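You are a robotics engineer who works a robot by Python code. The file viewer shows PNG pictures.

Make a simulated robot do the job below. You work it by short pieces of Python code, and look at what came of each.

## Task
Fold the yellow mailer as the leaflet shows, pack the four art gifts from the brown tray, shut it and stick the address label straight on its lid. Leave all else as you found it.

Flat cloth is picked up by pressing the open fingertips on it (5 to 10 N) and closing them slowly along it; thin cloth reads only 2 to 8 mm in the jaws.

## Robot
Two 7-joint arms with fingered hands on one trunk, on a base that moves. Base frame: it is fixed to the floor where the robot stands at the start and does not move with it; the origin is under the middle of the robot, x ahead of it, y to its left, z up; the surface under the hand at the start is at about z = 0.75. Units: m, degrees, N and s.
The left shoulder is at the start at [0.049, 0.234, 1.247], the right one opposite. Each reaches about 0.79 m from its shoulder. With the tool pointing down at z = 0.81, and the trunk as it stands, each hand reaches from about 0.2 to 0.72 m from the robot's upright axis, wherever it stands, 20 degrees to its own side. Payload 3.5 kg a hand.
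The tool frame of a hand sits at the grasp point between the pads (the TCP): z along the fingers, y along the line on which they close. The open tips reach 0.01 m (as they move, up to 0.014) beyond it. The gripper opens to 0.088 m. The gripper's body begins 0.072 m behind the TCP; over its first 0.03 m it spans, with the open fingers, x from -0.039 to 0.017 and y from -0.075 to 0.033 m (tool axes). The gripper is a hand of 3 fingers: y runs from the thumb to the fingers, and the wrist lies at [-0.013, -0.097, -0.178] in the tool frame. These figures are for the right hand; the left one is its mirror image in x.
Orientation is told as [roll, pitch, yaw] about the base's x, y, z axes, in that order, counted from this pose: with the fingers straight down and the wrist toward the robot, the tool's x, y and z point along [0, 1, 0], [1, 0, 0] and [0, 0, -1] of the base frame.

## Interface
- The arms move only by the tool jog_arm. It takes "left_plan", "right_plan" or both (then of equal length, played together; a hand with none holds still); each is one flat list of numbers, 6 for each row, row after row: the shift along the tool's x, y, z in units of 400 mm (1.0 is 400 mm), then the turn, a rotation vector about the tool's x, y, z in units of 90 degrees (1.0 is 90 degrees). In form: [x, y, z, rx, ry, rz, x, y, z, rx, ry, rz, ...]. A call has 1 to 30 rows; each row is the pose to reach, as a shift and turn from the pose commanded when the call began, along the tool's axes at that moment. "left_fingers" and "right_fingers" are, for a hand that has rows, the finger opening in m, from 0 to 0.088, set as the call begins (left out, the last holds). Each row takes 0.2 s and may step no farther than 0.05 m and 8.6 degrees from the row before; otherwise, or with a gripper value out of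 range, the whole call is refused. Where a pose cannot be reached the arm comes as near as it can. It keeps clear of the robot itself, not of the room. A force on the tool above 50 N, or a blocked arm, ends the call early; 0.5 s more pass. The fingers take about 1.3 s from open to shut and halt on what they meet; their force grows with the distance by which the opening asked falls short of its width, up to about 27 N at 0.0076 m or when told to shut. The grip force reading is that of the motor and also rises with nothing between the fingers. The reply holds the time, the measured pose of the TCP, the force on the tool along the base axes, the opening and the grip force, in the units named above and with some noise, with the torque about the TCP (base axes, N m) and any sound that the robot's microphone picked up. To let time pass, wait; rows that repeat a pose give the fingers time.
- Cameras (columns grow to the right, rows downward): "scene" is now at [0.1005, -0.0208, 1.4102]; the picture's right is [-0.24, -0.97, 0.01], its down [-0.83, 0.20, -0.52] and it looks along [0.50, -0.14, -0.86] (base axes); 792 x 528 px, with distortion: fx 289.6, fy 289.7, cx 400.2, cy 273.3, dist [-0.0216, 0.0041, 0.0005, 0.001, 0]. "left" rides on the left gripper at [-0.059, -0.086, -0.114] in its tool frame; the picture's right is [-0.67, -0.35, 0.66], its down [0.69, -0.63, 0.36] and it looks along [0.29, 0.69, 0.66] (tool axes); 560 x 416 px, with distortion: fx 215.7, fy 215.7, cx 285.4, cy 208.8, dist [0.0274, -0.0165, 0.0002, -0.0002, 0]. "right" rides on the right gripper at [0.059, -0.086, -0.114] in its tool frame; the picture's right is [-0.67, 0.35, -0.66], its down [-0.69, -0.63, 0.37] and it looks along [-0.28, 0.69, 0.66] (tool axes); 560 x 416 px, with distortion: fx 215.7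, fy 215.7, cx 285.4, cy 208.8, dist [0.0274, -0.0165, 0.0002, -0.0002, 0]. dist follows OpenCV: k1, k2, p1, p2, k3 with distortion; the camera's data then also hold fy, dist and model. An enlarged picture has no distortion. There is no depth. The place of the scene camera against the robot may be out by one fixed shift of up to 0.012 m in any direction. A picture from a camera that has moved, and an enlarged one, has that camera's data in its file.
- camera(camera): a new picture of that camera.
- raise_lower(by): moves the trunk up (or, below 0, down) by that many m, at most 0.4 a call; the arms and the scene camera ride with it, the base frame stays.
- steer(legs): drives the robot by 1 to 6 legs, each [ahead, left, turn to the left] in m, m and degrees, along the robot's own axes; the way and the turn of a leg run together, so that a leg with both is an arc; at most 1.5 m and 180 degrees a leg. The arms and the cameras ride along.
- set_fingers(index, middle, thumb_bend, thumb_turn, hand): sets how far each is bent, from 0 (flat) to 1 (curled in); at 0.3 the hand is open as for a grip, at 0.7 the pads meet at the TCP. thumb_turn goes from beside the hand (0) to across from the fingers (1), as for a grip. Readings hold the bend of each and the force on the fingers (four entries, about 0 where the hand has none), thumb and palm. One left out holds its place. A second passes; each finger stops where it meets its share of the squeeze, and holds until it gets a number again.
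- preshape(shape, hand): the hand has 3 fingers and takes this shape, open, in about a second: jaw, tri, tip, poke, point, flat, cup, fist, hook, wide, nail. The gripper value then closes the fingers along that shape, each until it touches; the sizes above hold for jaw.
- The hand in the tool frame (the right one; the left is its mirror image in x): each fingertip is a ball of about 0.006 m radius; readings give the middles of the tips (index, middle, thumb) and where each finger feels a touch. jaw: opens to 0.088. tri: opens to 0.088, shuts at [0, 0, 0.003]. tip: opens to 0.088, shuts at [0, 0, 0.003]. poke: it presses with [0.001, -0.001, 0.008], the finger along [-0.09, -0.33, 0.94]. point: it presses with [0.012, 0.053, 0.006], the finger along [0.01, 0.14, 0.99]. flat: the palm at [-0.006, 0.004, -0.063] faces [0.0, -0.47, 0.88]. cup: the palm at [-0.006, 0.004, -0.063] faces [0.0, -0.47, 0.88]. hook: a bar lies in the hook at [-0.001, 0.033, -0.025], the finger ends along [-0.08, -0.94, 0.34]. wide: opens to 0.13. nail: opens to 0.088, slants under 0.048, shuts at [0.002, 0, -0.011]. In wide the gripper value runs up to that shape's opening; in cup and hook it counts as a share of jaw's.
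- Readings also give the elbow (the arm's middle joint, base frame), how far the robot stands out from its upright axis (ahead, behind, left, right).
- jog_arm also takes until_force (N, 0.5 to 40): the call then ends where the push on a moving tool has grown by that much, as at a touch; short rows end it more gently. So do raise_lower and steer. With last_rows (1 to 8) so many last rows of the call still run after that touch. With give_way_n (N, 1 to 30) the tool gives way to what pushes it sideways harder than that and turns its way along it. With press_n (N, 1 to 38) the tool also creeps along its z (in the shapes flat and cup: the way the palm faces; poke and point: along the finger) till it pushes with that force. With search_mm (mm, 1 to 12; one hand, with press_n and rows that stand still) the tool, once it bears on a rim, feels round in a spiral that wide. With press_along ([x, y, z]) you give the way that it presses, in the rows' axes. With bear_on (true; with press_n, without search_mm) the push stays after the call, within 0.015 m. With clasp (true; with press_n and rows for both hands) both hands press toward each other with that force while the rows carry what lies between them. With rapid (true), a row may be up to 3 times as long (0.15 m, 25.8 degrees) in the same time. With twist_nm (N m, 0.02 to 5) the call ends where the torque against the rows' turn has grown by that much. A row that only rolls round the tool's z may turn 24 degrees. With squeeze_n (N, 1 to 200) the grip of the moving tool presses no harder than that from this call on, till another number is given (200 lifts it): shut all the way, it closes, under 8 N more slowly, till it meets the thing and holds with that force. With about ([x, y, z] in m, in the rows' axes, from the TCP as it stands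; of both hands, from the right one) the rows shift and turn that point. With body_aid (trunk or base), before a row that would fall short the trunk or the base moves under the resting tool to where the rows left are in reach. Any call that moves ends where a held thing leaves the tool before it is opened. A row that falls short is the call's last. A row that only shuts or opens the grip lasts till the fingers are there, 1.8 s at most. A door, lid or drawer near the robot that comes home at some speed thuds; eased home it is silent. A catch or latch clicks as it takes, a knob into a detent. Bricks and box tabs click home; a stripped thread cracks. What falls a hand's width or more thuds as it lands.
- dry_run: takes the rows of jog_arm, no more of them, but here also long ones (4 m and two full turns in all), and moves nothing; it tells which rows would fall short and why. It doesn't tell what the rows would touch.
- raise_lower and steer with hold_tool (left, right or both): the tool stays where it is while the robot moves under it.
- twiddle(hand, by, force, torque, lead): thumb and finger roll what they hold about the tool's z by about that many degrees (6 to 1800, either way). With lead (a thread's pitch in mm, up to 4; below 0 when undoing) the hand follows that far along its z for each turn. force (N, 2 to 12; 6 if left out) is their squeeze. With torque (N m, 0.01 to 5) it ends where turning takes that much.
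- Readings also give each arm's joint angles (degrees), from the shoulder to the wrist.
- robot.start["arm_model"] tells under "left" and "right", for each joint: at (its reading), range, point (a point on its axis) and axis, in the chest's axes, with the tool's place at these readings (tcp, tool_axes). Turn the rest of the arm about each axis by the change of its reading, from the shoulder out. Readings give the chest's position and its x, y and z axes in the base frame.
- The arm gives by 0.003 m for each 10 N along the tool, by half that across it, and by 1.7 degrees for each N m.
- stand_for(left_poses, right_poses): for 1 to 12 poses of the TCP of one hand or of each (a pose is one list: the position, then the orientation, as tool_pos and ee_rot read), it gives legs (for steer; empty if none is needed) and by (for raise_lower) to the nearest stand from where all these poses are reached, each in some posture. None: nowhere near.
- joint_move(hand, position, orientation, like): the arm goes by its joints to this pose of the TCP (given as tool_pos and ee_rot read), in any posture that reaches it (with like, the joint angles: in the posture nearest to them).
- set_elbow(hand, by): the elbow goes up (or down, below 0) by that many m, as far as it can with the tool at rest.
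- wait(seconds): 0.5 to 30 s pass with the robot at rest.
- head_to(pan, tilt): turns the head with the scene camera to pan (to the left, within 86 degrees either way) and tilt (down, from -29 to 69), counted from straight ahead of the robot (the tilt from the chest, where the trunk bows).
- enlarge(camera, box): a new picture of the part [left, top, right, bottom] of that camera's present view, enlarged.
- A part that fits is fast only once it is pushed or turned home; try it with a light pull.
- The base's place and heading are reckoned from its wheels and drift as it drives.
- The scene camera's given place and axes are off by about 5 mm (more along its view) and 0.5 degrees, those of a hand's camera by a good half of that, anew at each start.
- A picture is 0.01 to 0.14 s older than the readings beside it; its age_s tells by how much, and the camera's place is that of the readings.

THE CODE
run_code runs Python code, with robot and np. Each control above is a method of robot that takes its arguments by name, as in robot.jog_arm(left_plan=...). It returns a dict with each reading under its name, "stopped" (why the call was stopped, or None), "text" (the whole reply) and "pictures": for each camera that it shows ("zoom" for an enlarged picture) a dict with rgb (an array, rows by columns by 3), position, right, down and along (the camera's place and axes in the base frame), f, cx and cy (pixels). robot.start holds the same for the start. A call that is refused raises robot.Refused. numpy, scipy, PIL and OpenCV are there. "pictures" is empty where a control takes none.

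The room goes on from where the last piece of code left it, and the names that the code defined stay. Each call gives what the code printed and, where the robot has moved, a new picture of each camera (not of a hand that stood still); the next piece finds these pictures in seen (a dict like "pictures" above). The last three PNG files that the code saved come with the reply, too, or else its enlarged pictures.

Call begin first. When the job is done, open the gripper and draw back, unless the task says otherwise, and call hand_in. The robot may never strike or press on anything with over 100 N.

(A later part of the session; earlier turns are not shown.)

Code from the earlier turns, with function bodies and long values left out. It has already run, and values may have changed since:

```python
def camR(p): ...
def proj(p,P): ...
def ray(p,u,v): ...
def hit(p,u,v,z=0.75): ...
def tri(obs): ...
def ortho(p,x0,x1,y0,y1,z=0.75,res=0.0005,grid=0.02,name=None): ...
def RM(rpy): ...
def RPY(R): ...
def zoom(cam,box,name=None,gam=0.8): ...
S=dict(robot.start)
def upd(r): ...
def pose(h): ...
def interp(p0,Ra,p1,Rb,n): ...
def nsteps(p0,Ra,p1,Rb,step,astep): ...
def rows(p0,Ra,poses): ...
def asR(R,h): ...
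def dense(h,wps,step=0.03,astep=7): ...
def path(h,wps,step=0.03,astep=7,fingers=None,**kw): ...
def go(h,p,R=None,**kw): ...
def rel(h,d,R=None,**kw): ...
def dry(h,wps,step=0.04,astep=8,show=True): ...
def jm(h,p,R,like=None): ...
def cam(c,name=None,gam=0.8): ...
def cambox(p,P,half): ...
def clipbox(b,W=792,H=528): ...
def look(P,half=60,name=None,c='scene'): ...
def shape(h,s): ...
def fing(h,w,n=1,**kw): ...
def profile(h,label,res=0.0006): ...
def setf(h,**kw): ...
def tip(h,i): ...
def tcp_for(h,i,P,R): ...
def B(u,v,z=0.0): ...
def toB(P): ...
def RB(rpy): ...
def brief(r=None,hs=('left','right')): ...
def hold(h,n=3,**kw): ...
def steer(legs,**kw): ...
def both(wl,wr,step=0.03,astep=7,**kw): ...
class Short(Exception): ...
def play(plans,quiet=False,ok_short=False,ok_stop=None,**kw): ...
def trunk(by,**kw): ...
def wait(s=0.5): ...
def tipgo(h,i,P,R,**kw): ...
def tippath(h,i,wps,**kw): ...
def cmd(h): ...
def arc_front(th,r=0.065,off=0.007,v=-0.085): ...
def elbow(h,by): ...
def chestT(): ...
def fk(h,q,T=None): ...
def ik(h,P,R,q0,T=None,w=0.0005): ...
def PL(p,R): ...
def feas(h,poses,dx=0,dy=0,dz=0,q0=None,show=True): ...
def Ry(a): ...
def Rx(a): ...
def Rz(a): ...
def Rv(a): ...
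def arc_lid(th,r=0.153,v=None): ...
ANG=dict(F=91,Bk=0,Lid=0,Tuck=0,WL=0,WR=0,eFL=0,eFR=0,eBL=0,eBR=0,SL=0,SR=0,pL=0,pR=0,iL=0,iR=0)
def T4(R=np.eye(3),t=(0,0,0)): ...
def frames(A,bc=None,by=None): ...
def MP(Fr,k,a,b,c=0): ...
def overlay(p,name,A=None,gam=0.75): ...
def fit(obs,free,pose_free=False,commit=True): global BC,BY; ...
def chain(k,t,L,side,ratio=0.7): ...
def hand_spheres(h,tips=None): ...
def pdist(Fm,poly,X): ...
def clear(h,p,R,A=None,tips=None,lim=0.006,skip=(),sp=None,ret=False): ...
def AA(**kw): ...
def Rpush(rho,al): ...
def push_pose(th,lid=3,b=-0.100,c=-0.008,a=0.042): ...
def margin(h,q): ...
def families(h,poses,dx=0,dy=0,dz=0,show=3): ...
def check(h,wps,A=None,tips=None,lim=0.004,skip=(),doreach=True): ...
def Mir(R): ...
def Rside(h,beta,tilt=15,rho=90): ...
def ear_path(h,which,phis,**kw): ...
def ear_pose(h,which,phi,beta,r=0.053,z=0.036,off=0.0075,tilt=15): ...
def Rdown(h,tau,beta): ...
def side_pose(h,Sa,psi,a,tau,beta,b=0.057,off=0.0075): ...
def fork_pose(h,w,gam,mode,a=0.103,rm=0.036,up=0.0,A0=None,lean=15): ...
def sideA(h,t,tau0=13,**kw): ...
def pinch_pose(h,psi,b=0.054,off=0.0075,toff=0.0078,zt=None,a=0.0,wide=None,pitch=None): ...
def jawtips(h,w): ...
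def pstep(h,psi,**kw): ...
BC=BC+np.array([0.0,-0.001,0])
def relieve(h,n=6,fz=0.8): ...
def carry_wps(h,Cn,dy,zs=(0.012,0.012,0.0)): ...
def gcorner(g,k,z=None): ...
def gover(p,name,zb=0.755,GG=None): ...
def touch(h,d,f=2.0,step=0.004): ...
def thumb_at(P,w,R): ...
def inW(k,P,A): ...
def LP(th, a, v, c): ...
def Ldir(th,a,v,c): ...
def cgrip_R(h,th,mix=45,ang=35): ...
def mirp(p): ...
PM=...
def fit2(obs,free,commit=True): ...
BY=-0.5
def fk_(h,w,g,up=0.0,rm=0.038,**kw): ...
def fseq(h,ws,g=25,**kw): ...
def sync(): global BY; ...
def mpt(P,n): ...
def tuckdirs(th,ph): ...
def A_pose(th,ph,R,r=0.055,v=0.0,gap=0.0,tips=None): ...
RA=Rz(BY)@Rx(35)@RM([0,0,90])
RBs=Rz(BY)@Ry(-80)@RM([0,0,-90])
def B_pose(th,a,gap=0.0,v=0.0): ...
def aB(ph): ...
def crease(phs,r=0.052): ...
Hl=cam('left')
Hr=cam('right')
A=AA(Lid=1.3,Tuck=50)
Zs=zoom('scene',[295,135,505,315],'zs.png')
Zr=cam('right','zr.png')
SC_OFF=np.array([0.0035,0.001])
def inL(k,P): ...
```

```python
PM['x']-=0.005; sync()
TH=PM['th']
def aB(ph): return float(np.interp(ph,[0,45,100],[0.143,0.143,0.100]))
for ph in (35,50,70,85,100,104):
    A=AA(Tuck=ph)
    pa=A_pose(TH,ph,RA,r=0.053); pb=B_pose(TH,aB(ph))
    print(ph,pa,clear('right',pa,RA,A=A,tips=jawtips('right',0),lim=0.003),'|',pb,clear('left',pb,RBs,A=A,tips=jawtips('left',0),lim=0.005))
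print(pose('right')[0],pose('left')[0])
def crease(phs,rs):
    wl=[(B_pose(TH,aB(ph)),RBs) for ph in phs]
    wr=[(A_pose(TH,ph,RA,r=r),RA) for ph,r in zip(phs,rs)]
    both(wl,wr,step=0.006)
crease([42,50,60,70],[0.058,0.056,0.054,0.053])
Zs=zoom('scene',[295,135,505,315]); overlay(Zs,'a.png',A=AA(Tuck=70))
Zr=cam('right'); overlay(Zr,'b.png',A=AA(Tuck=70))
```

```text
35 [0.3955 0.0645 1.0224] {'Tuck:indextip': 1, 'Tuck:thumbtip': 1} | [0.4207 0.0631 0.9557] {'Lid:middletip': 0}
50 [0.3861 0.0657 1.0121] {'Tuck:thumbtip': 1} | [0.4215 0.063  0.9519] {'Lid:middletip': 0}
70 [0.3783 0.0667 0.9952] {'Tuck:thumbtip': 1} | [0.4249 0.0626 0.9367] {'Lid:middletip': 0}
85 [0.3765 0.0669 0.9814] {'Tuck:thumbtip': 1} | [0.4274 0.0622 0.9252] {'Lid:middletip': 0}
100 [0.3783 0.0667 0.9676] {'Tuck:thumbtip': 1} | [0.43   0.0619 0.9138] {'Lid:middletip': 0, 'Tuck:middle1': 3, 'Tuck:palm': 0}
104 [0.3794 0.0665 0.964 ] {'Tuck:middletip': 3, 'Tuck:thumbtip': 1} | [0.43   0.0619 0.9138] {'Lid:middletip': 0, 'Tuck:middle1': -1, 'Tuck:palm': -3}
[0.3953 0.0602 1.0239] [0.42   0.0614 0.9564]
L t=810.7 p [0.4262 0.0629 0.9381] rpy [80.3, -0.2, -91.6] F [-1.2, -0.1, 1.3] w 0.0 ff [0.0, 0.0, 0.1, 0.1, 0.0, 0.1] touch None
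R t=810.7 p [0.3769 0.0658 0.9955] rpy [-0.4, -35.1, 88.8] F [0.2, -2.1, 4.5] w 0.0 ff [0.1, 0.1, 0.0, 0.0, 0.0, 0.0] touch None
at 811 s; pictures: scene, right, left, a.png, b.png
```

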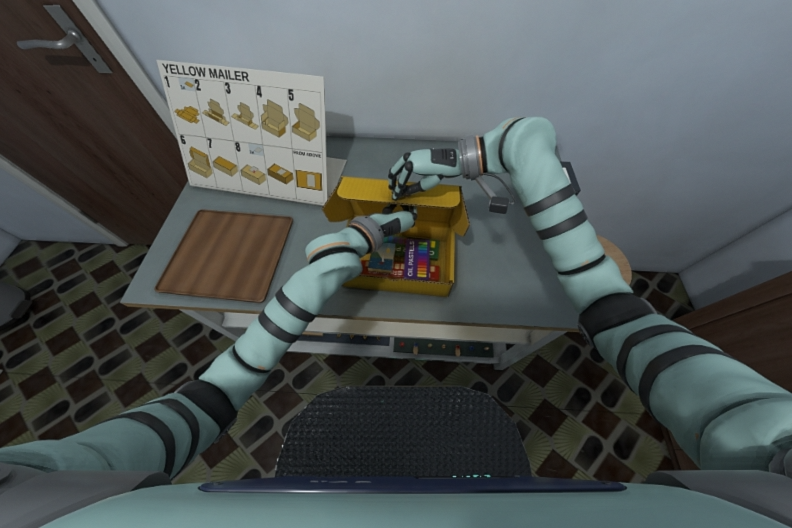

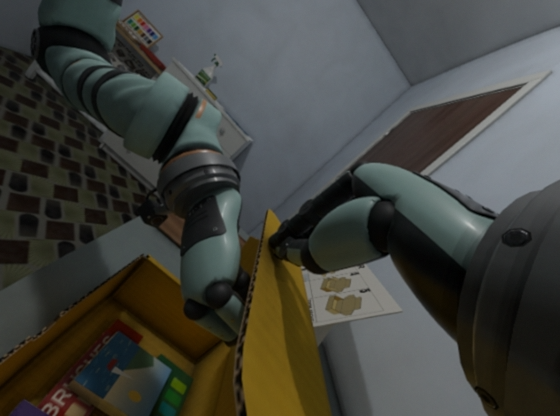

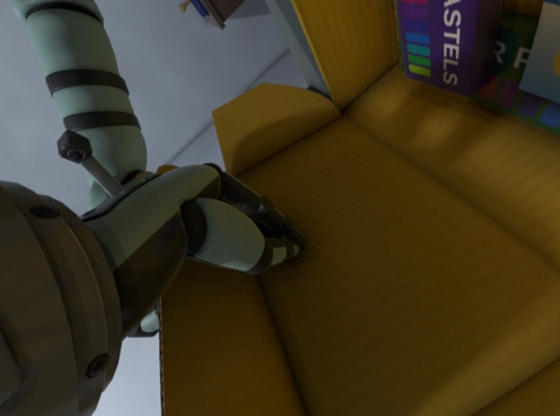

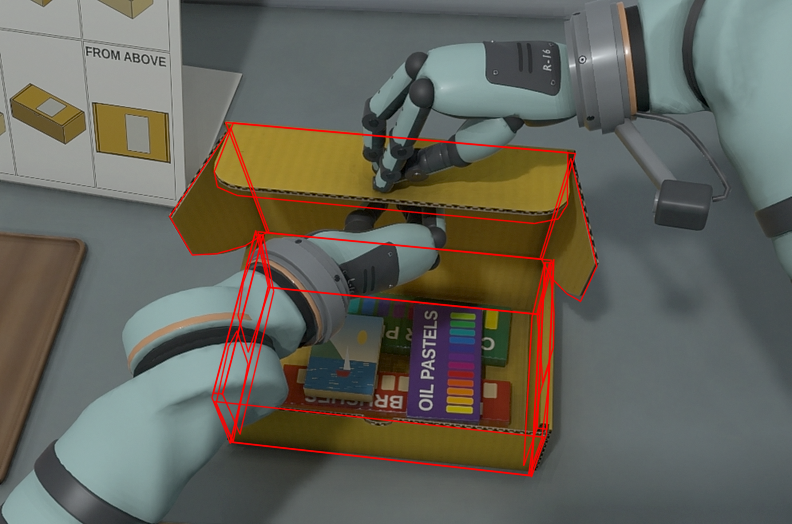

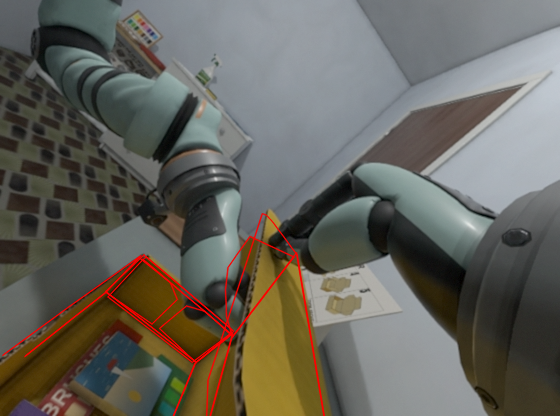

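```python
def aB(ph): return float(np.interp(ph,[0,45,70,107],[0.143,0.143,0.1235,0.090]))
print(clear('left',B_pose(TH,0.09),RBs,A=AA(Tuck=104),tips=jawtips('left',0),lim=0.012))
crease([80,90],[0.052,0.052])
crease([99,107],[0.052,0.052])
Zs=zoom('scene',[295,135,505,315]); overlay(Zs,'a.png',A=AA(Tuck=100))
Zr=cam('right'); overlay(Zr,'b.png',A=AA(Tuck=100))
Zl=cam('left'); overlay(Zl,'c.png',A=AA(Tuck=100))
```

```text
{'Lid:index3': 9, 'Lid:indextip': 5, 'Lid:middle2': 9, 'Lid:middle3': 5, 'Lid:middletip': 0, 'Lid:thumbtip': 6, 'Tuck:middle1': 8, 'Tuck:palm': 5}
L t=812.0 p [0.4286 0.062  0.9176] rpy [79.9, -0.3, -91.5] F [-0.9, -0.4, -0.9] w 0.0 ff [0.0, 0.0, 0.0, 0.0, 0.1, 0.0] touch None
R t=812.0 p [0.3765 0.0673 0.9789] rpy [0.1, -35.4, 88.5] F [-1.6, 0.3, 5.0] w 0.0 ff [0.0, 0.0, 0.0, 0.0, 0.1, 0.0] touch None
L t=813.1 p [0.4327 0.062  0.9063] rpy [79.8, 0.4, -91.5] F [-0.2, -0.8, 0.1] w 0.0 ff [0.0, 0.0, 0.0, 0.0, 0.0, 0.1] touch None
R t=813.1 p [0.3829 0.067  0.9624] rpy [0.0, -34.7, 88.7] F [-0.7, 0.6, 4.8] w 0.0 ff [0.0, 9.6, 0.0, 0.0, 0.0, 0.0] touch [None, [-0.0096, 0.0004, 0.0066], None]
at 816 s; pictures: scene, right, left, a.png, b.png, c.png
```

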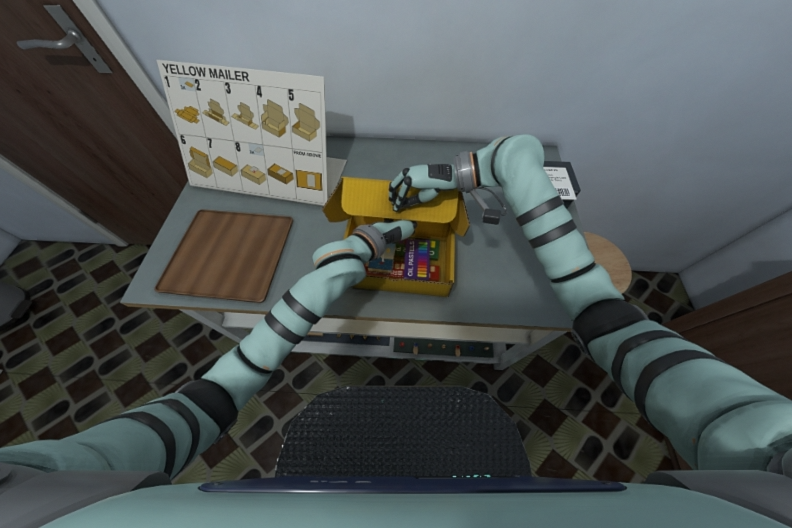

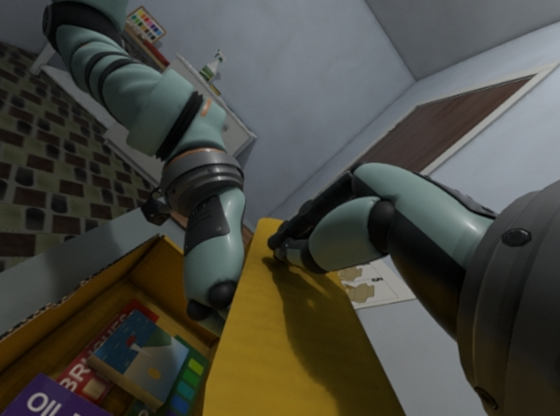

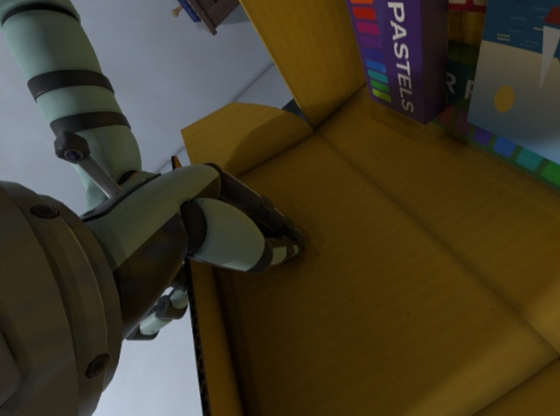

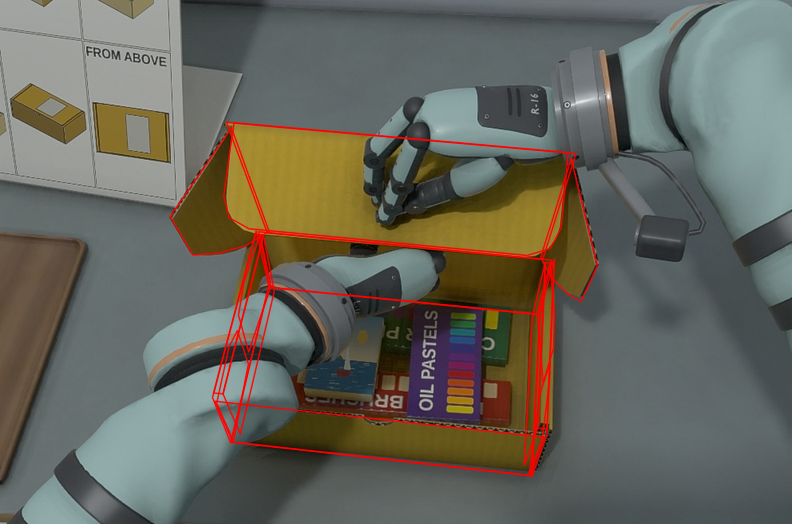

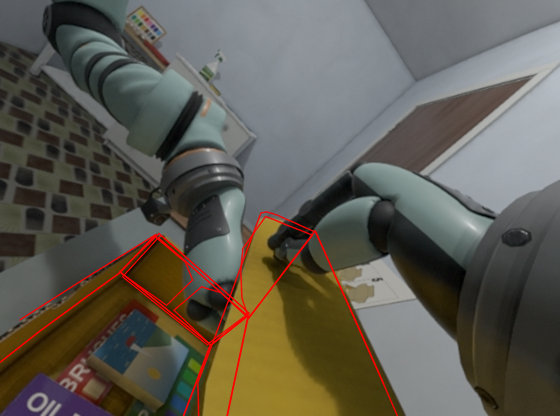

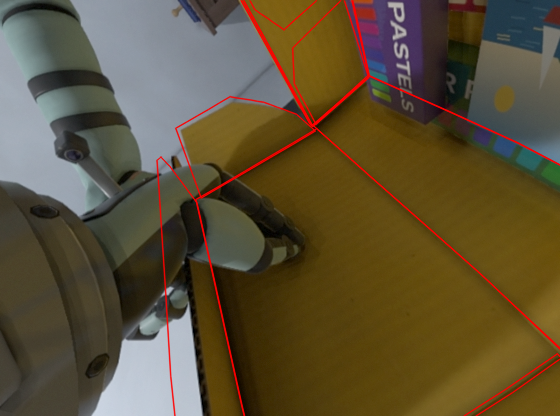

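```python
for ph in (92,80,68,56):
    path('right',[(A_pose(TH,ph,RA,r=0.052),RA)],step=0.008)
pr=pose('right')[0]
wr=[(pr+np.array([0,0,0.04]),RA),(np.array([0.36,-0.12,1.05]),Rx(15)@RM([0,0,75])),(np.array([0.31,-0.24,0.98]),RM([0,0,55]))]
pl=pose('left')[0]
wl=[(pl+np.array([-0.05,0.0,0.012]),RBs),(np.array([0.31,0.10,0.935]),RBs),(np.array([0.29,0.24,0.96]),Ry(-45)@RM([0,0,-75])),(np.array([0.31,0.37,0.98]),RM([0,0,-55]))]
A=AA(Tuck=65,Lid=8)
c1,o1=check('left',wl,A=A,tips=jawtips('left',0),lim=0.008); c2,o2=check('right',wr,A=A,tips=jawtips('right',0),lim=0.008)
```

```text
R t=818.8 p [0.378  0.0655 0.9729] rpy [0.3, -35.1, 88.5] F [0.1, 0.4, 1.5] w 0.0 ff [0.0, 0.0, 0.0, 0.0, 0.1, 0.1] touch None
R t=820.2 p [0.3771 0.0664 0.9857] rpy [-0.1, -34.7, 88.3] F [0.5, 0.2, 0.0] w 0.0 ff [0.0, 0.0, 0.1, 0.1, 0.0, 0.1] touch None
R t=821.5 p [0.3807 0.0677 0.9961] rpy [0.0, -35.3, 88.8] F [-0.1, 0.3, 1.1] w 0.0 ff [0.0, 0.1, 0.1, 0.0, 0.0, 0.0] touch None
R t=822.6 p [0.3832 0.0648 1.0078] rpy [0.1, -34.7, 88.3] F [0.7, 0.1, -0.2] w 0.0 ff [0.0, 0.1, 0.0, 0.0, 0.0, 0.0] touch None
check left {} every row is in reach
check right {'Tuck:thumbtip': (7, 0.0)} every row is in reach
at 823 s; pictures: scene, right
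```

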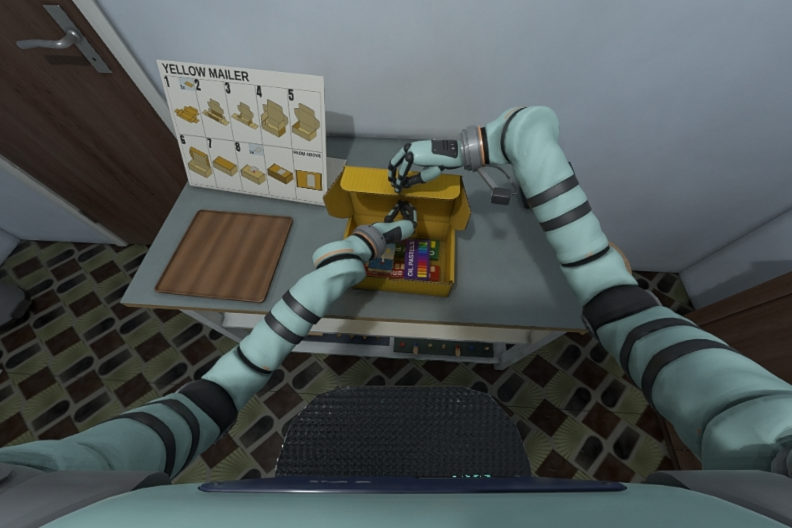

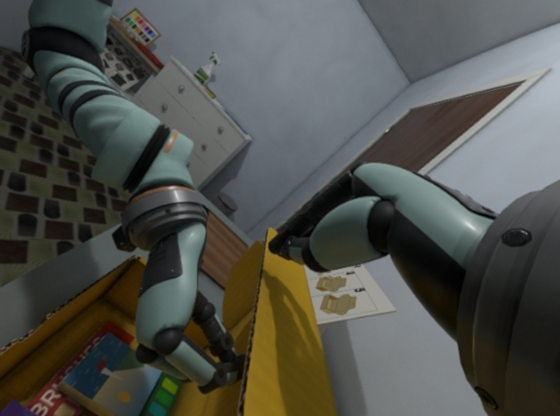

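```python
both(wl,wr)
Zs=zoom('scene',[295,135,505,315],'zs.png')
Zl=zoom('left',[170,10,420,200],'zl.png')
Zr=zoom('right',[150,10,400,200],'zr.png')
print(S['left_joint angles'],S['right_joint angles'])
```

```text
L t=827.8 p [0.3098 0.3697 0.9793] rpy [0.2, 0.0, -55.1] F [-1.5, -0.2, 0.5] w 0.0 ff [0.0, 0.0, 0.0, 0.0, 0.0, 0.1] touch None
R t=827.8 p [ 0.3113 -0.2387  0.9785] rpy [-0.2, 0.0, 55.1] F [-0.6, 0.5, 0.3] w 0.0 ff [0.0, 0.0, 0.1, 0.0, 0.0, 0.1] touch None
[14.2, 68.3, -0.8, 117.2, 113.6, -85.9, 0.8] [17.0, 63.1, -0.8, 117.9, 112.0, -91.7, 4.9]
at 831 s; pictures: scene, right, left, zs.png, zl.png, zr.png
```

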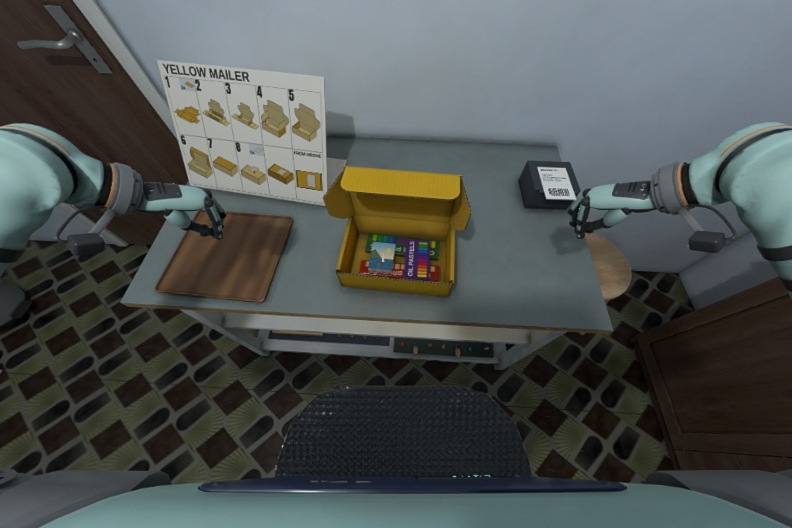

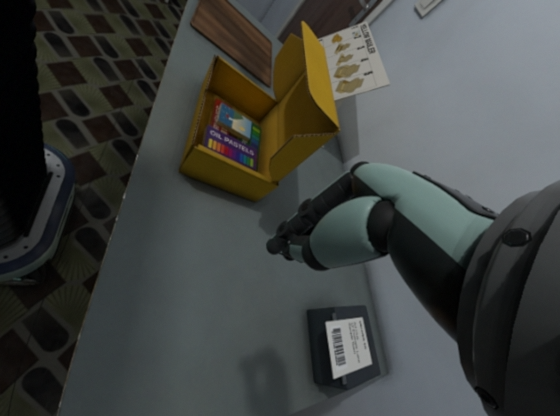

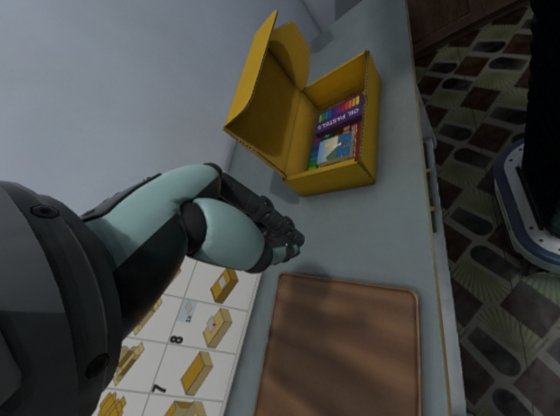

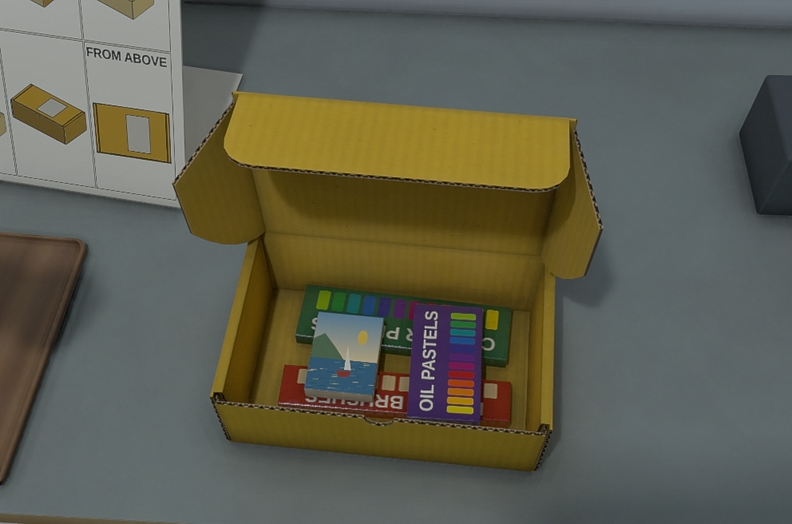

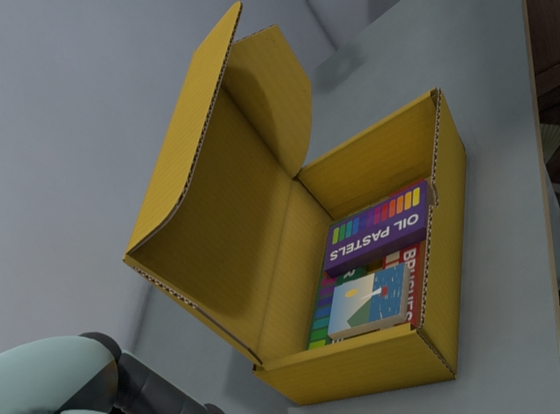

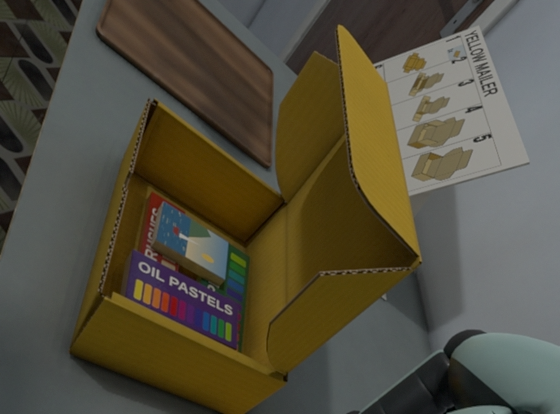

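```python
PM.update(th=3,ph=70)
ob=[(Zs,dict(ftL=(211,399),ftR=(551,430),fbL=(228,440),fbR=(537,470),btL=(246,242),lidL=(234,92),lidR=(577,119),wtL=(174,184),wtR=(602,226),ttL=(252,167),ttR=(536,191),hL=(268,231),hR=(541,256))),
(Zl,dict(ftR=(437,89),ftL=(417,333),fbL=(455,378),fbR=(465,150),btL=(253,373),bbL=(301,405),lidL=(123,260),wtL=(194,304),wtR=(276,24),hL=(262,364),hR=(294,180))),
(Zr,dict(ftL=(151,99),ftR=(101,294),fbR=(71,352),btR=(286,379),lidR=(421,261),wtR=(320,273),wtL=(316,51),hL=(288,203)))]
r=fit2(ob,['x','y','yaw','th','wL','wR','ph','db','df'])
for o in ob: fit2([o],['x','y','yaw','th','db','df'],commit=False)
sync(); print(BC,BY,PM)
overlay(Zs,'a.png'); overlay(Zl,'b.png'); overlay(Zr,'c.png')
```

```text
{'x': 0.3894, 'y': 0.0639, 'yaw': -6.281, 'th': 3.4668, 'wL': 57.5506, 'wR': 68.8236, 'ph': 86.5296, 'db': 0.0021, 'df': 0.0029} rms mm 3.23
{'x': 0.3818, 'y': 0.0622, 'yaw': -6.2099, 'th': 2.9428, 'db': 0.0062, 'df': 0.0001} rms mm 1.82
{'x': 0.3935, 'y': 0.0641, 'yaw': -6.161, 'th': 2.594, 'db': -0.001, 'df': 0.0031} rms mm 1.86
{'x': 0.392, 'y': 0.0687, 'yaw': -6.2817, 'th': 4.3493, 'db': 0.0038, 'df': 0.0048} rms mm 1.8
[0.3881 0.0641 0.75  ] -6.281014246647923 {'x': np.float64(0.3894362537730267), 'y': np.float64(0.06393499256340722), 'yaw': np.float64(-6.281014246647923), 'hu': np.float64(0.07722602256151306), 'hv': np.float64(0.12510211059369714), 'H': np.float64(0.07606508103037), 'z0': np.float64(0.00027429879027624085), 'df': np.float64(0.002870825060437961), 'db': np.float64(0.002097909477789306), 'th': np.float64(3.4668177518434966), 'L': np.float64(0.15410994473585923), 'wL': np.float64(57.55061441223289), 'wR': np.float64(68.82359369868604), 'ph': np.float64(86.52959914221643)}
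at 831 s; pictures: a.png, b.png, c.png
```

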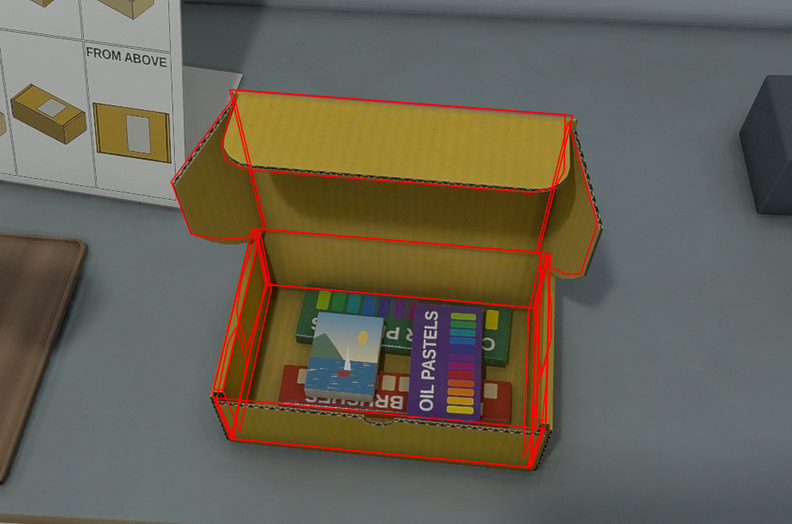

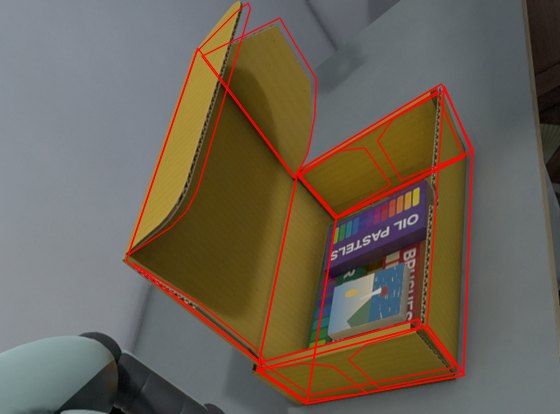

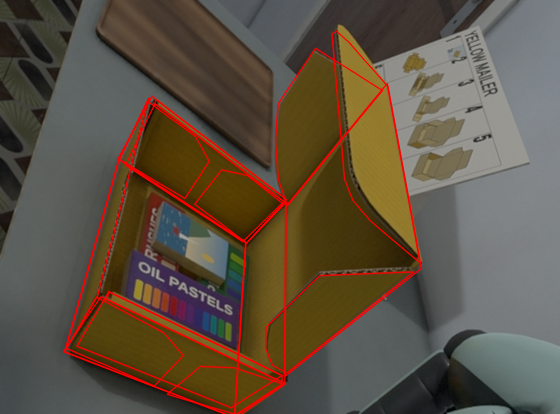

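```python
PM.update(ph=83,x=0.388,y=0.0645); sync()
WCG=0.054
def cg_pose(h,th,a=0.122,w=95,dv=0.0,dc=0.0,mix=55,ang=36,thR=None,op=None):
    s=1 if h=='left' else -1
    R=cgrip_R(h,th if thR is None else thR,mix=mix,ang=ang)
    T=np.array(jawtips(h,op or WCG))@R.T
    ea,ev,ec=Ldir(th,1,0,0),Ldir(th,0,s,0),Ldir(th,0,0,1)
    # nearest finger touches the lid's back; thumb touches wing at angle w
    cT=max(T[0]@ec,T[1]@ec)
    c_tcp=-0.007-cT+dc
    cth=c_tcp+T[2]@ec
    wr=np.radians(w)
    vth=0.1125+(0.007+cth*np.cos(wr))/np.sin(wr)+dv
    return LP(th,0,0,0)+ea*(a-T[2]@ea)+ec*c_tcp+ev*(vth-T[2]@ev),R
for mix in (45,60):
  for th in (5,30,58):
    p,R=cg_pose('left',th,mix=mix); A=AA(Lid=th+1.3,WL=95,WR=95)
    print(mix,th,np.round(RPY(R)),[inW('Lid',p+R@np.array(t),A).round(3).tolist() for t in jawtips('left',WCG)],clear('left',p,R,A=A,tips=jawtips('left',WCG),lim=0.004))
  for h in ('left','right'):
    feas(h,[cg_pose(h,5,mix=mix,dv=0.05)]+[cg_pose(h,th,mix=mix) for th in (5,20,40,58,66)],q0=np.array(S[h+'_joint angles']))
```

```text
45 5 [-42.  -4. -42.] [[0.125, 0.073, -0.007], [0.115, 0.081, -0.013], [0.122, 0.116, 0.044]] {'Lid:indextip': 0, 'WL:thumbtip': 0}
45 30 [-26. -24. -46.] [[0.125, 0.073, -0.007], [0.115, 0.081, -0.013], [0.122, 0.116, 0.044]] {'Lid:indextip': 0, 'WL:thumbtip': 0}
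45 58 [ -2. -43. -60.] [[0.125, 0.073, -0.007], [0.115, 0.081, -0.013], [0.122, 0.116, 0.044]] {'Lid:indextip': 0, 'WL:thumbtip': 0}
    left [0.456 0.205 0.948] err 0.0000 0.0 [ 51.  35. -21.  62. 124. -91.  10.] elb [0.18 0.42 1.04] wr [0.46 0.37 1.06]
    left [0.451 0.156 0.948] err 0.0000 0.0 [ 51.  31. -23.  66. 119. -86.  14.] elb [0.19 0.41 1.03] wr [0.46 0.32 1.06]
    left [0.42  0.159 0.936] err 0.0000 0.0 [ 38.  32. -18.  85. 109. -77.   4.] elb [0.14 0.43 0.99] wr [0.4  0.33 1.05]
    left [0.386 0.163 0.91 ] err 0.0000 0.0 [ 22.  26. -11.  97. 101. -68. -18.] elb [0.06 0.42 0.94] wr [0.33 0.34 1.  ]
    left [0.365 0.165 0.878] err 0.0000 0.0 [ 11.  17.  -5.  99. 105. -65. -49.] elb [0.   0.38 0.91] wr [0.28 0.34 0.94]
    left [0.359 0.166 0.861] err 0.0000 0.0 [  8.  13.  -2.  96. 109. -66. -64.] elb [-0.02  0.36  0.9 ] wr [0.27 0.34 0.91]
    right [ 0.424 -0.088  0.948] err 0.0000 0.0 [ 39.  43. -23.  85. 113. -73.  22.] elb [ 0.13 -0.35  1.02] wr [ 0.4  -0.25  1.06]
    right [ 0.429 -0.038  0.948] err 0.0000 0.0 [ 43.  38. -26.  85. 107. -70.  27.] elb [ 0.15 -0.33  1.02] wr [ 0.4  -0.2   1.06]
    right [ 0.399 -0.035  0.936] err 0.0000 0.0 [ 31.  37. -23. 100.  92. -61.  20.] elb [ 0.1  -0.34  0.98] wr [ 0.34 -0.2   1.05]
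    right [ 0.365 -0.031  0.91 ] err 0.0000 0.0 [ 17.  33. -20. 111.  77. -47.  -0.] elb [ 0.03 -0.33  0.94] wr [ 0.27 -0.19  1.  ]
    right [ 0.344 -0.029  0.878] err 0.0000 0.0 [  7.  30. -23. 110.  81. -29. -37.] elb [-0.03 -0.32  0.92] wr [ 0.23 -0.18  0.94]
    right [ 0.338 -0.028  0.861] err 0.0000 0.0 [  2.  24. -20. 107.  95. -29. -64.] elb [-0.05 -0.29  0.91] wr [ 0.21 -0.18  0.91]
60 5 [-27.  -4. -42.] [[0.124, 0.073, -0.007], [0.117, 0.083, -0.014], [0.122, 0.116, 0.044]] {'Lid:indextip': 0, 'WL:thumbtip': 0}
60 30 [-11. -24. -46.] [[0.124, 0.073, -0.007], [0.117, 0.083, -0.014], [0.122, 0.116, 0.044]] {'Lid:indextip': 0, 'WL:thumbtip': 0}
60 58 [ 13. -43. -60.] [[0.124, 0.073, -0.007], [0.117, 0.083, -0.014], [0.122, 0.116, 0.044]] {'Lid:indextip': 0, 'WL:thumbtip': 0}
    left [0.456 0.205 0.948] err 0.0000 0.0 [ 51.  42. -31.  76. 114. -78.  10.] elb [0.17 0.45 1.06] wr [0.44 0.35 1.09]
    left [0.451 0.155 0.948] err 0.0000 0.0 [ 52.  39. -34.  79. 108. -75.  16.] elb [0.18 0.43 1.05] wr [0.43 0.3  1.09]
    left [0.42  0.159 0.937] err 0.0000 0.0 [ 39.  41. -28.  97.  93. -63.  10.] elb [0.13 0.46 1.01] wr [0.37 0.3  1.07]
    left [0.386 0.162 0.91 ] err 0.0000 0.0 [ 21.  37. -23. 108.  78. -45. -10.] elb [0.05 0.47 0.96] wr [0.29 0.31 1.01]
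    left [0.365 0.165 0.878] err 0.0000 0.0 [  8.  29. -19. 107.  89. -32. -54.] elb [-0.02  0.44  0.92] wr [0.24 0.32 0.94]
    left [0.359 0.165 0.861] err 0.0000 0.0 [  3.  20. -13. 103. 104. -37. -81.] elb [-0.04  0.4   0.9 ] wr [0.23 0.32 0.9 ]
    right [ 0.424 -0.087  0.948] err 0.0000 0.0 [ 40.  44. -24.  95.  97. -74.  31.] elb [ 0.13 -0.36  1.03] wr [ 0.38 -0.22  1.09]
    right [ 0.429 -0.038  0.948] err 0.0000 0.0 [ 44.  38. -28.  94.  90. -73.  36.] elb [ 0.15 -0.33  1.02] wr [ 0.38 -0.17  1.09]
    right [ 0.399 -0.034  0.937] err 0.0000 0.0 [ 32.  37. -25. 109.  71. -65.  32.] elb [ 0.1  -0.34  0.98] wr [ 0.32 -0.16  1.07]
    right [ 0.365 -0.031  0.91 ] err 0.0000 0.0 [ 15.  33. -25. 119.  47. -47.  17.] elb [ 0.02 -0.33  0.94] wr [ 0.24 -0.16  1.01]
    right [ 0.343 -0.028  0.878] err 0.0000 0.0 [  4.  30. -29. 116.  27. -20.  -1.] elb [-0.04 -0.32  0.92] wr [ 0.19 -0.15  0.94]
    right [ 0.337 -0.028  0.861] err 0.0000 0.0 [  2.  29. -31. 112.  19.  -6.  -9.] elb [-0.06 -0.31  0.92] wr [ 0.18 -0.15  0.9 ]
at 831 s; pictures: none, as the robot has not moved
```

```python
r=robot.jog_arm(left_plan=[0]*6*4,right_plan=[0]*6*4,left_fingers=WCG,right_fingers=WCG,squeeze_n=200); upd(r)
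TH=3.5
wp={h:[cg_pose(h,TH,mix=45,dv=0.13,dc=0.01,a=0.14),cg_pose(h,TH,mix=45,dv=0.09,dc=-0.008,a=0.124),cg_pose(h,TH,mix=45,dv=0.04,dc=-0.008,a=0.124)] for h in ('left','right')}
res=[check(h,wp[h],tips=jawtips(h,WCG),lim=0.007) for h in wp]
if all(o and min([v[0] for v in c.values()] or [9])>=4 for c,o in res):
    both(wp['left'],wp['right'])
    Hl=cam('left'); Hr=cam('right'); overlay(Hl,'a.png'); overlay(Hr,'b.png')
    print(S['left_joint angles'],S['right_joint angles'])
```

```text
check left {} every row is in reach
check right {} every row is in reach
L t=837.4 p [0.4672 0.1963 0.9515] rpy [-43.2, -2.7, -42.3] F [0.5, 0.1, 0.6] w 0.0519 ff [0.0, 0.0, 0.0, 0.0, 0.1, 0.1] touch None
R t=837.4 p [ 0.4348 -0.0797  0.9507] rpy [43.0, -2.7, 29.6] F [0.1, 0.6, 0.0] w 0.0547 ff [0.0, 0.1, 0.0, 0.0, 0.1, 0.1] touch None
[54.2, 36.1, -27.4, 59.5, 128.3, -88.3, 9.1] [40.5, 38.4, -19.7, 83.1, 111.2, -77.8, 25.6]
at 837 s; pictures: scene, right, left, a.png, b.png
```

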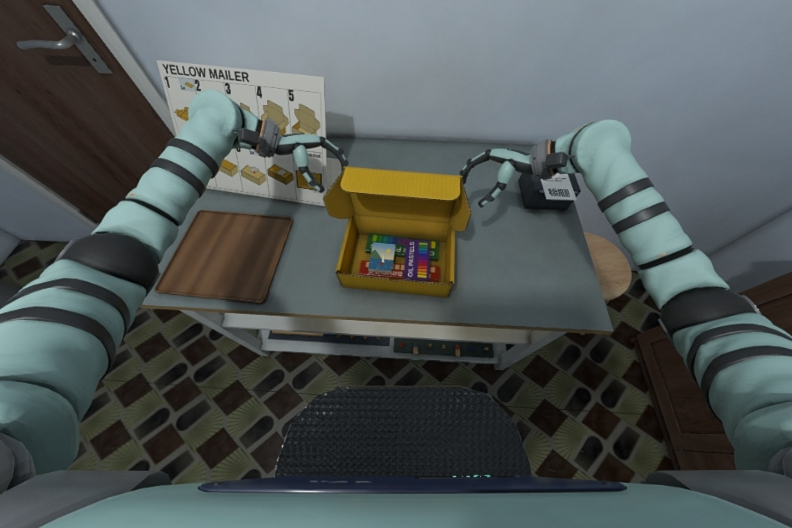

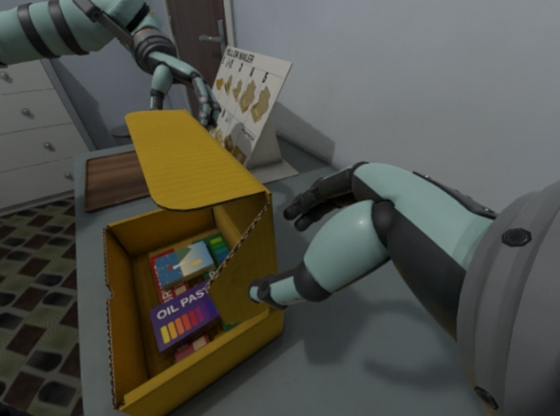

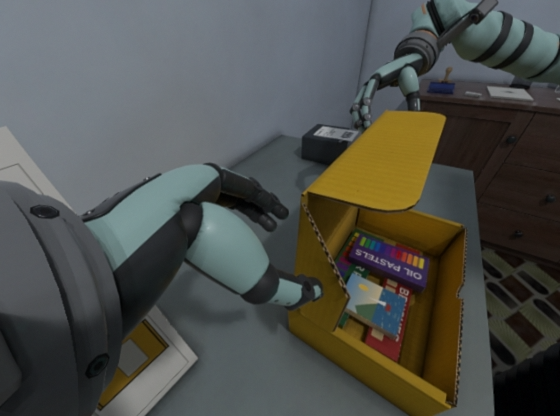

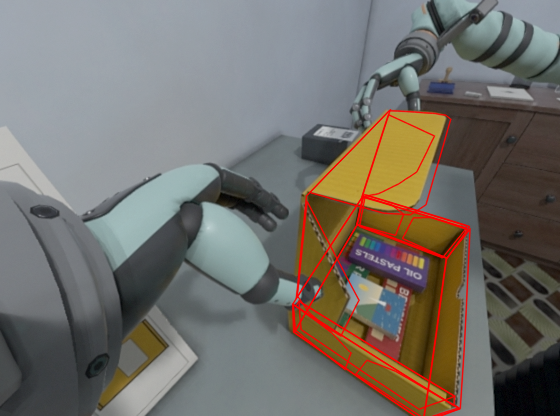

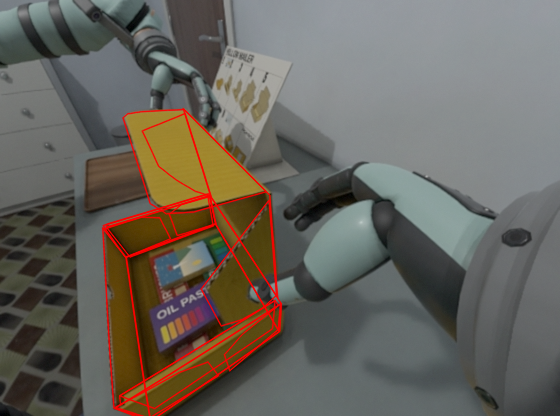

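```python
PM.update(x=0.391); sync()
def cgb(specs,step=0.005,**kw):
    both([cg_pose('left',mix=45,**s) for s in specs],[cg_pose('right',mix=45,**s) for s in specs],step=step,astep=3,**kw)
cgb([dict(th=TH,dv=0.03,dc=-0.003,a=0.124),dict(th=TH+1,dv=0.015,dc=-0.002,a=0.124),dict(th=TH+3,dv=0.0,dc=0,a=0.124)])
A=AA(Lid=TH+3+1.3,WL=95,WR=95)
Hl=cam('left'); Hr=cam('right'); overlay(Hl,'a.png',A=A); overlay(Hr,'b.png',A=A)
Zs=zoom('scene',[295,135,505,315],'zs.png')
```

```text
L t=840.0 p [0.4492 0.1555 0.9475] rpy [-41.2, -5.2, -42.7] F [0.3, 1.3, -0.3] w 0.0528 ff [0.1, 0.0, 0.0, 0.0, 1.7, 0.0] touch [None, None, [-0.0022, -0.0307, 0.0056]]
R t=840.0 p [ 0.4311 -0.0388  0.9506] rpy [41.3, -5.3, 30.3] F [0.5, -1.2, 0.7] w 0.0552 ff [0.0, 0.0, 0.0, 0.1, 1.6, 0.0] touch [None, None, [0.0022, -0.0309, 0.0049]]
at 840 s; pictures: scene, right, left, a.png, b.png, zs.png
```

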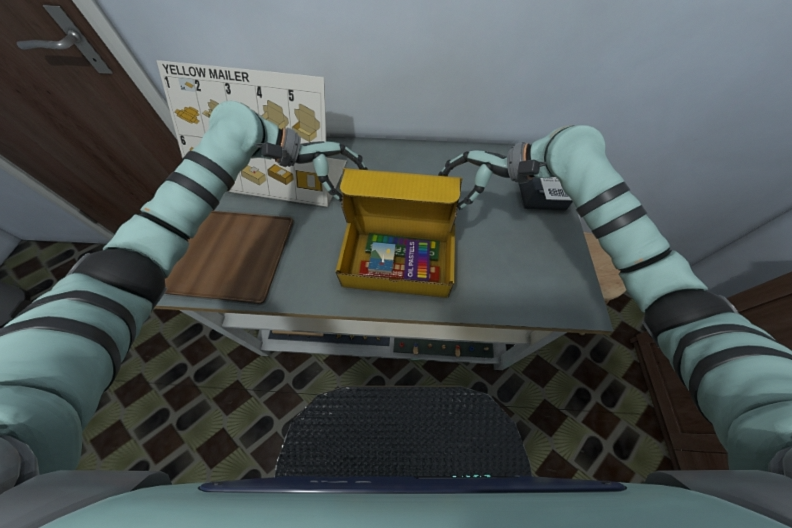

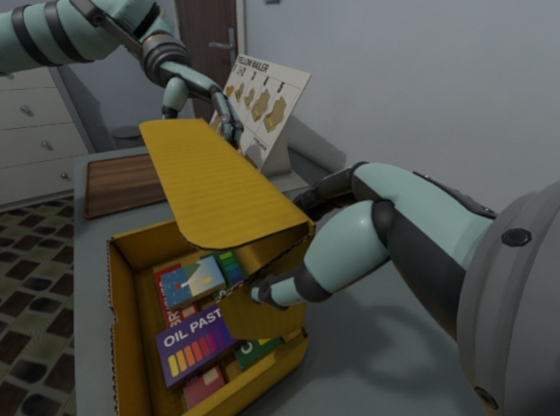

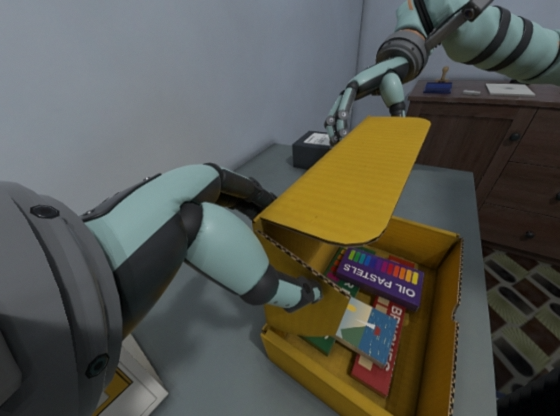

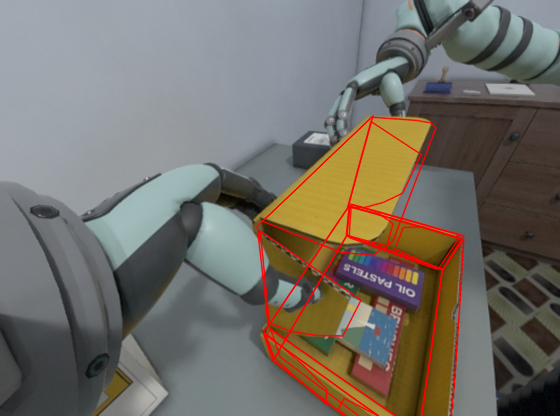

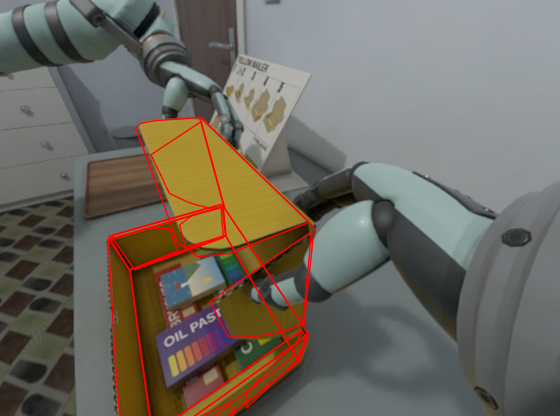

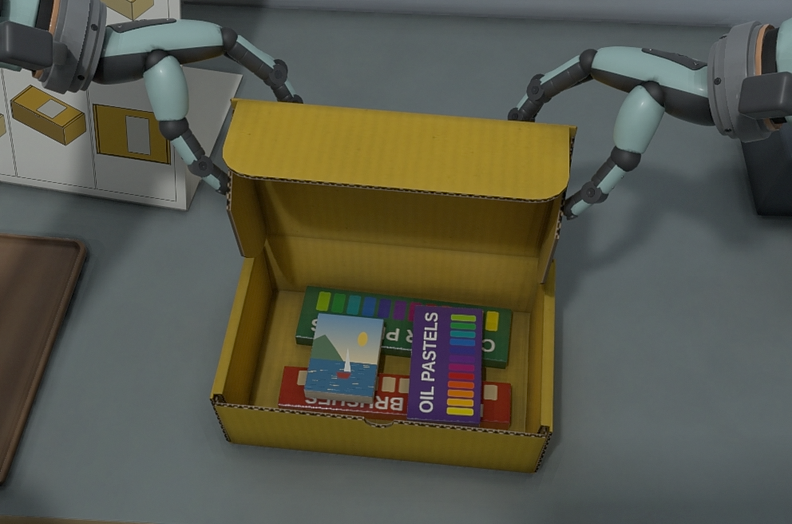

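```python
Z2=zoom('scene',[335,180,375,250],'a.png',gam=0.6)
Z3=zoom('scene',[430,185,470,255],'b.png',gam=0.6)
print(Z2['rgb'].shape)
PM0=dict(PM); PM.update(wL=90,wR=93)
r=fit2([(Zs,dict(ftL=(211,400),ftR=(551,431),fbL=(228,441),fbR=(537,471),lidL=(232,100),lidR=(576,128),wtL=(228,207),wmL=(242,255),wmR=(540,285),hL=(268,235),hR=(541,259)))],['x','y','yaw','th','wL','wR','db'],commit=False)
PM.update(PM0)
```

```text
(524, 792, 3)
{'x': 0.385, 'y': 0.0618, 'yaw': -6.6461, 'th': 4.5317, 'wL': 92.2998, 'wR': 95.312, 'db': 0.0016} rms mm 1.19
at 840 s; pictures: a.png, b.png
```

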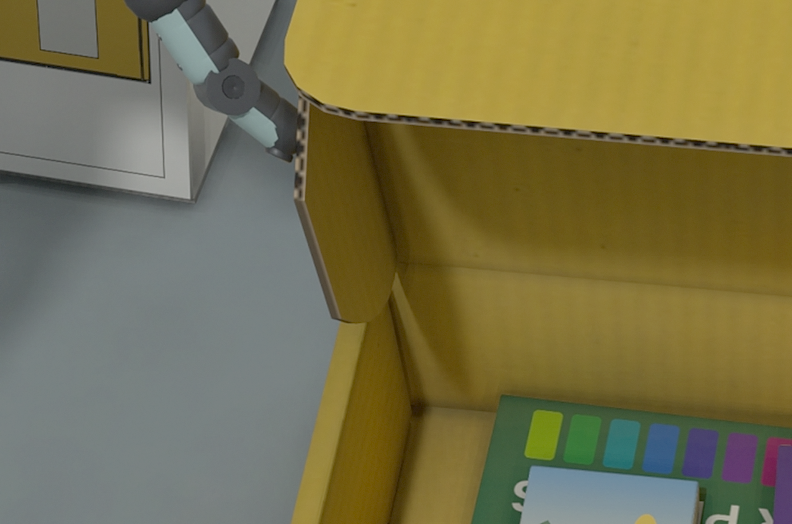

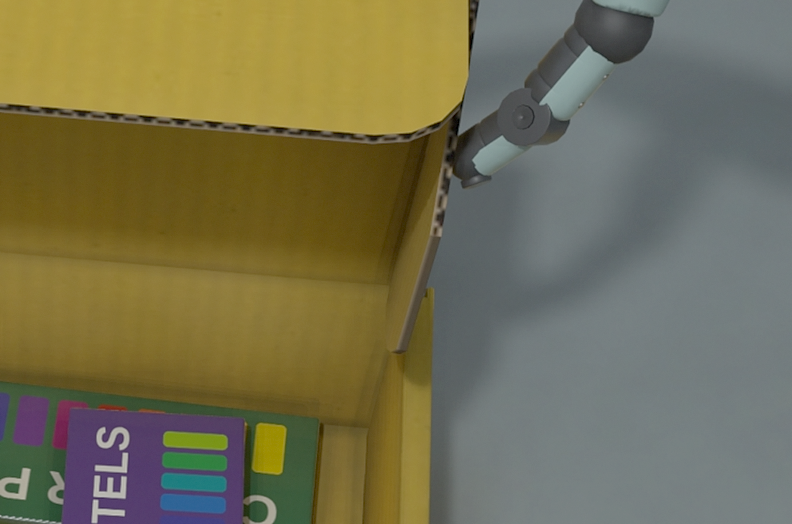

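```python
DV={'left':-0.0012,'right':0.0}
def cgb(specs,step=0.005,**kw):
    def P(h,s):
        s=dict(s); s['dv']=s.get('dv',0)+DV[h]; return cg_pose(h,mix=45,**s)
    both([P('left',s) for s in specs],[P('right',s) for s in specs],step=step,astep=3,**kw)
cgb([dict(th=12,a=0.1225),dict(th=18,a=0.121),dict(th=24,a=0.1195),dict(th=30,a=0.118)])
A=AA(Lid=30+1.3,WL=95,WR=95)
Hl=cam('left'); Hr=cam('right'); overlay(Hl,'a.png',A=A); overlay(Hr,'b.png',A=A)
Zs=zoom('scene',[295,135,505,315],'zs.png')
```

```text
L t=843.2 p [0.4051 0.1591 0.9221] rpy [-26.0, -24.0, -46.2] F [-0.1, 0.5, 0.9] w 0.054 ff [1.2, 0.0, 0.0, 0.0, 1.4, 0.1] touch [[-0.0088, 0.0286, 0.005], None, [-0.0024, -0.0312, 0.0048]]
R t=843.2 p [ 0.3843 -0.0339  0.9191] rpy [26.4, -24.0, 33.5] F [0.3, -1.6, 1.4] w 0.0533 ff [1.2, 0.0, 0.0, 0.0, 1.3, 0.0] touch [[0.0063, 0.0296, 0.0052], None, [0.003, -0.0295, 0.0051]]
at 843 s; pictures: scene, right, left, a.png, b.png, zs.png
```

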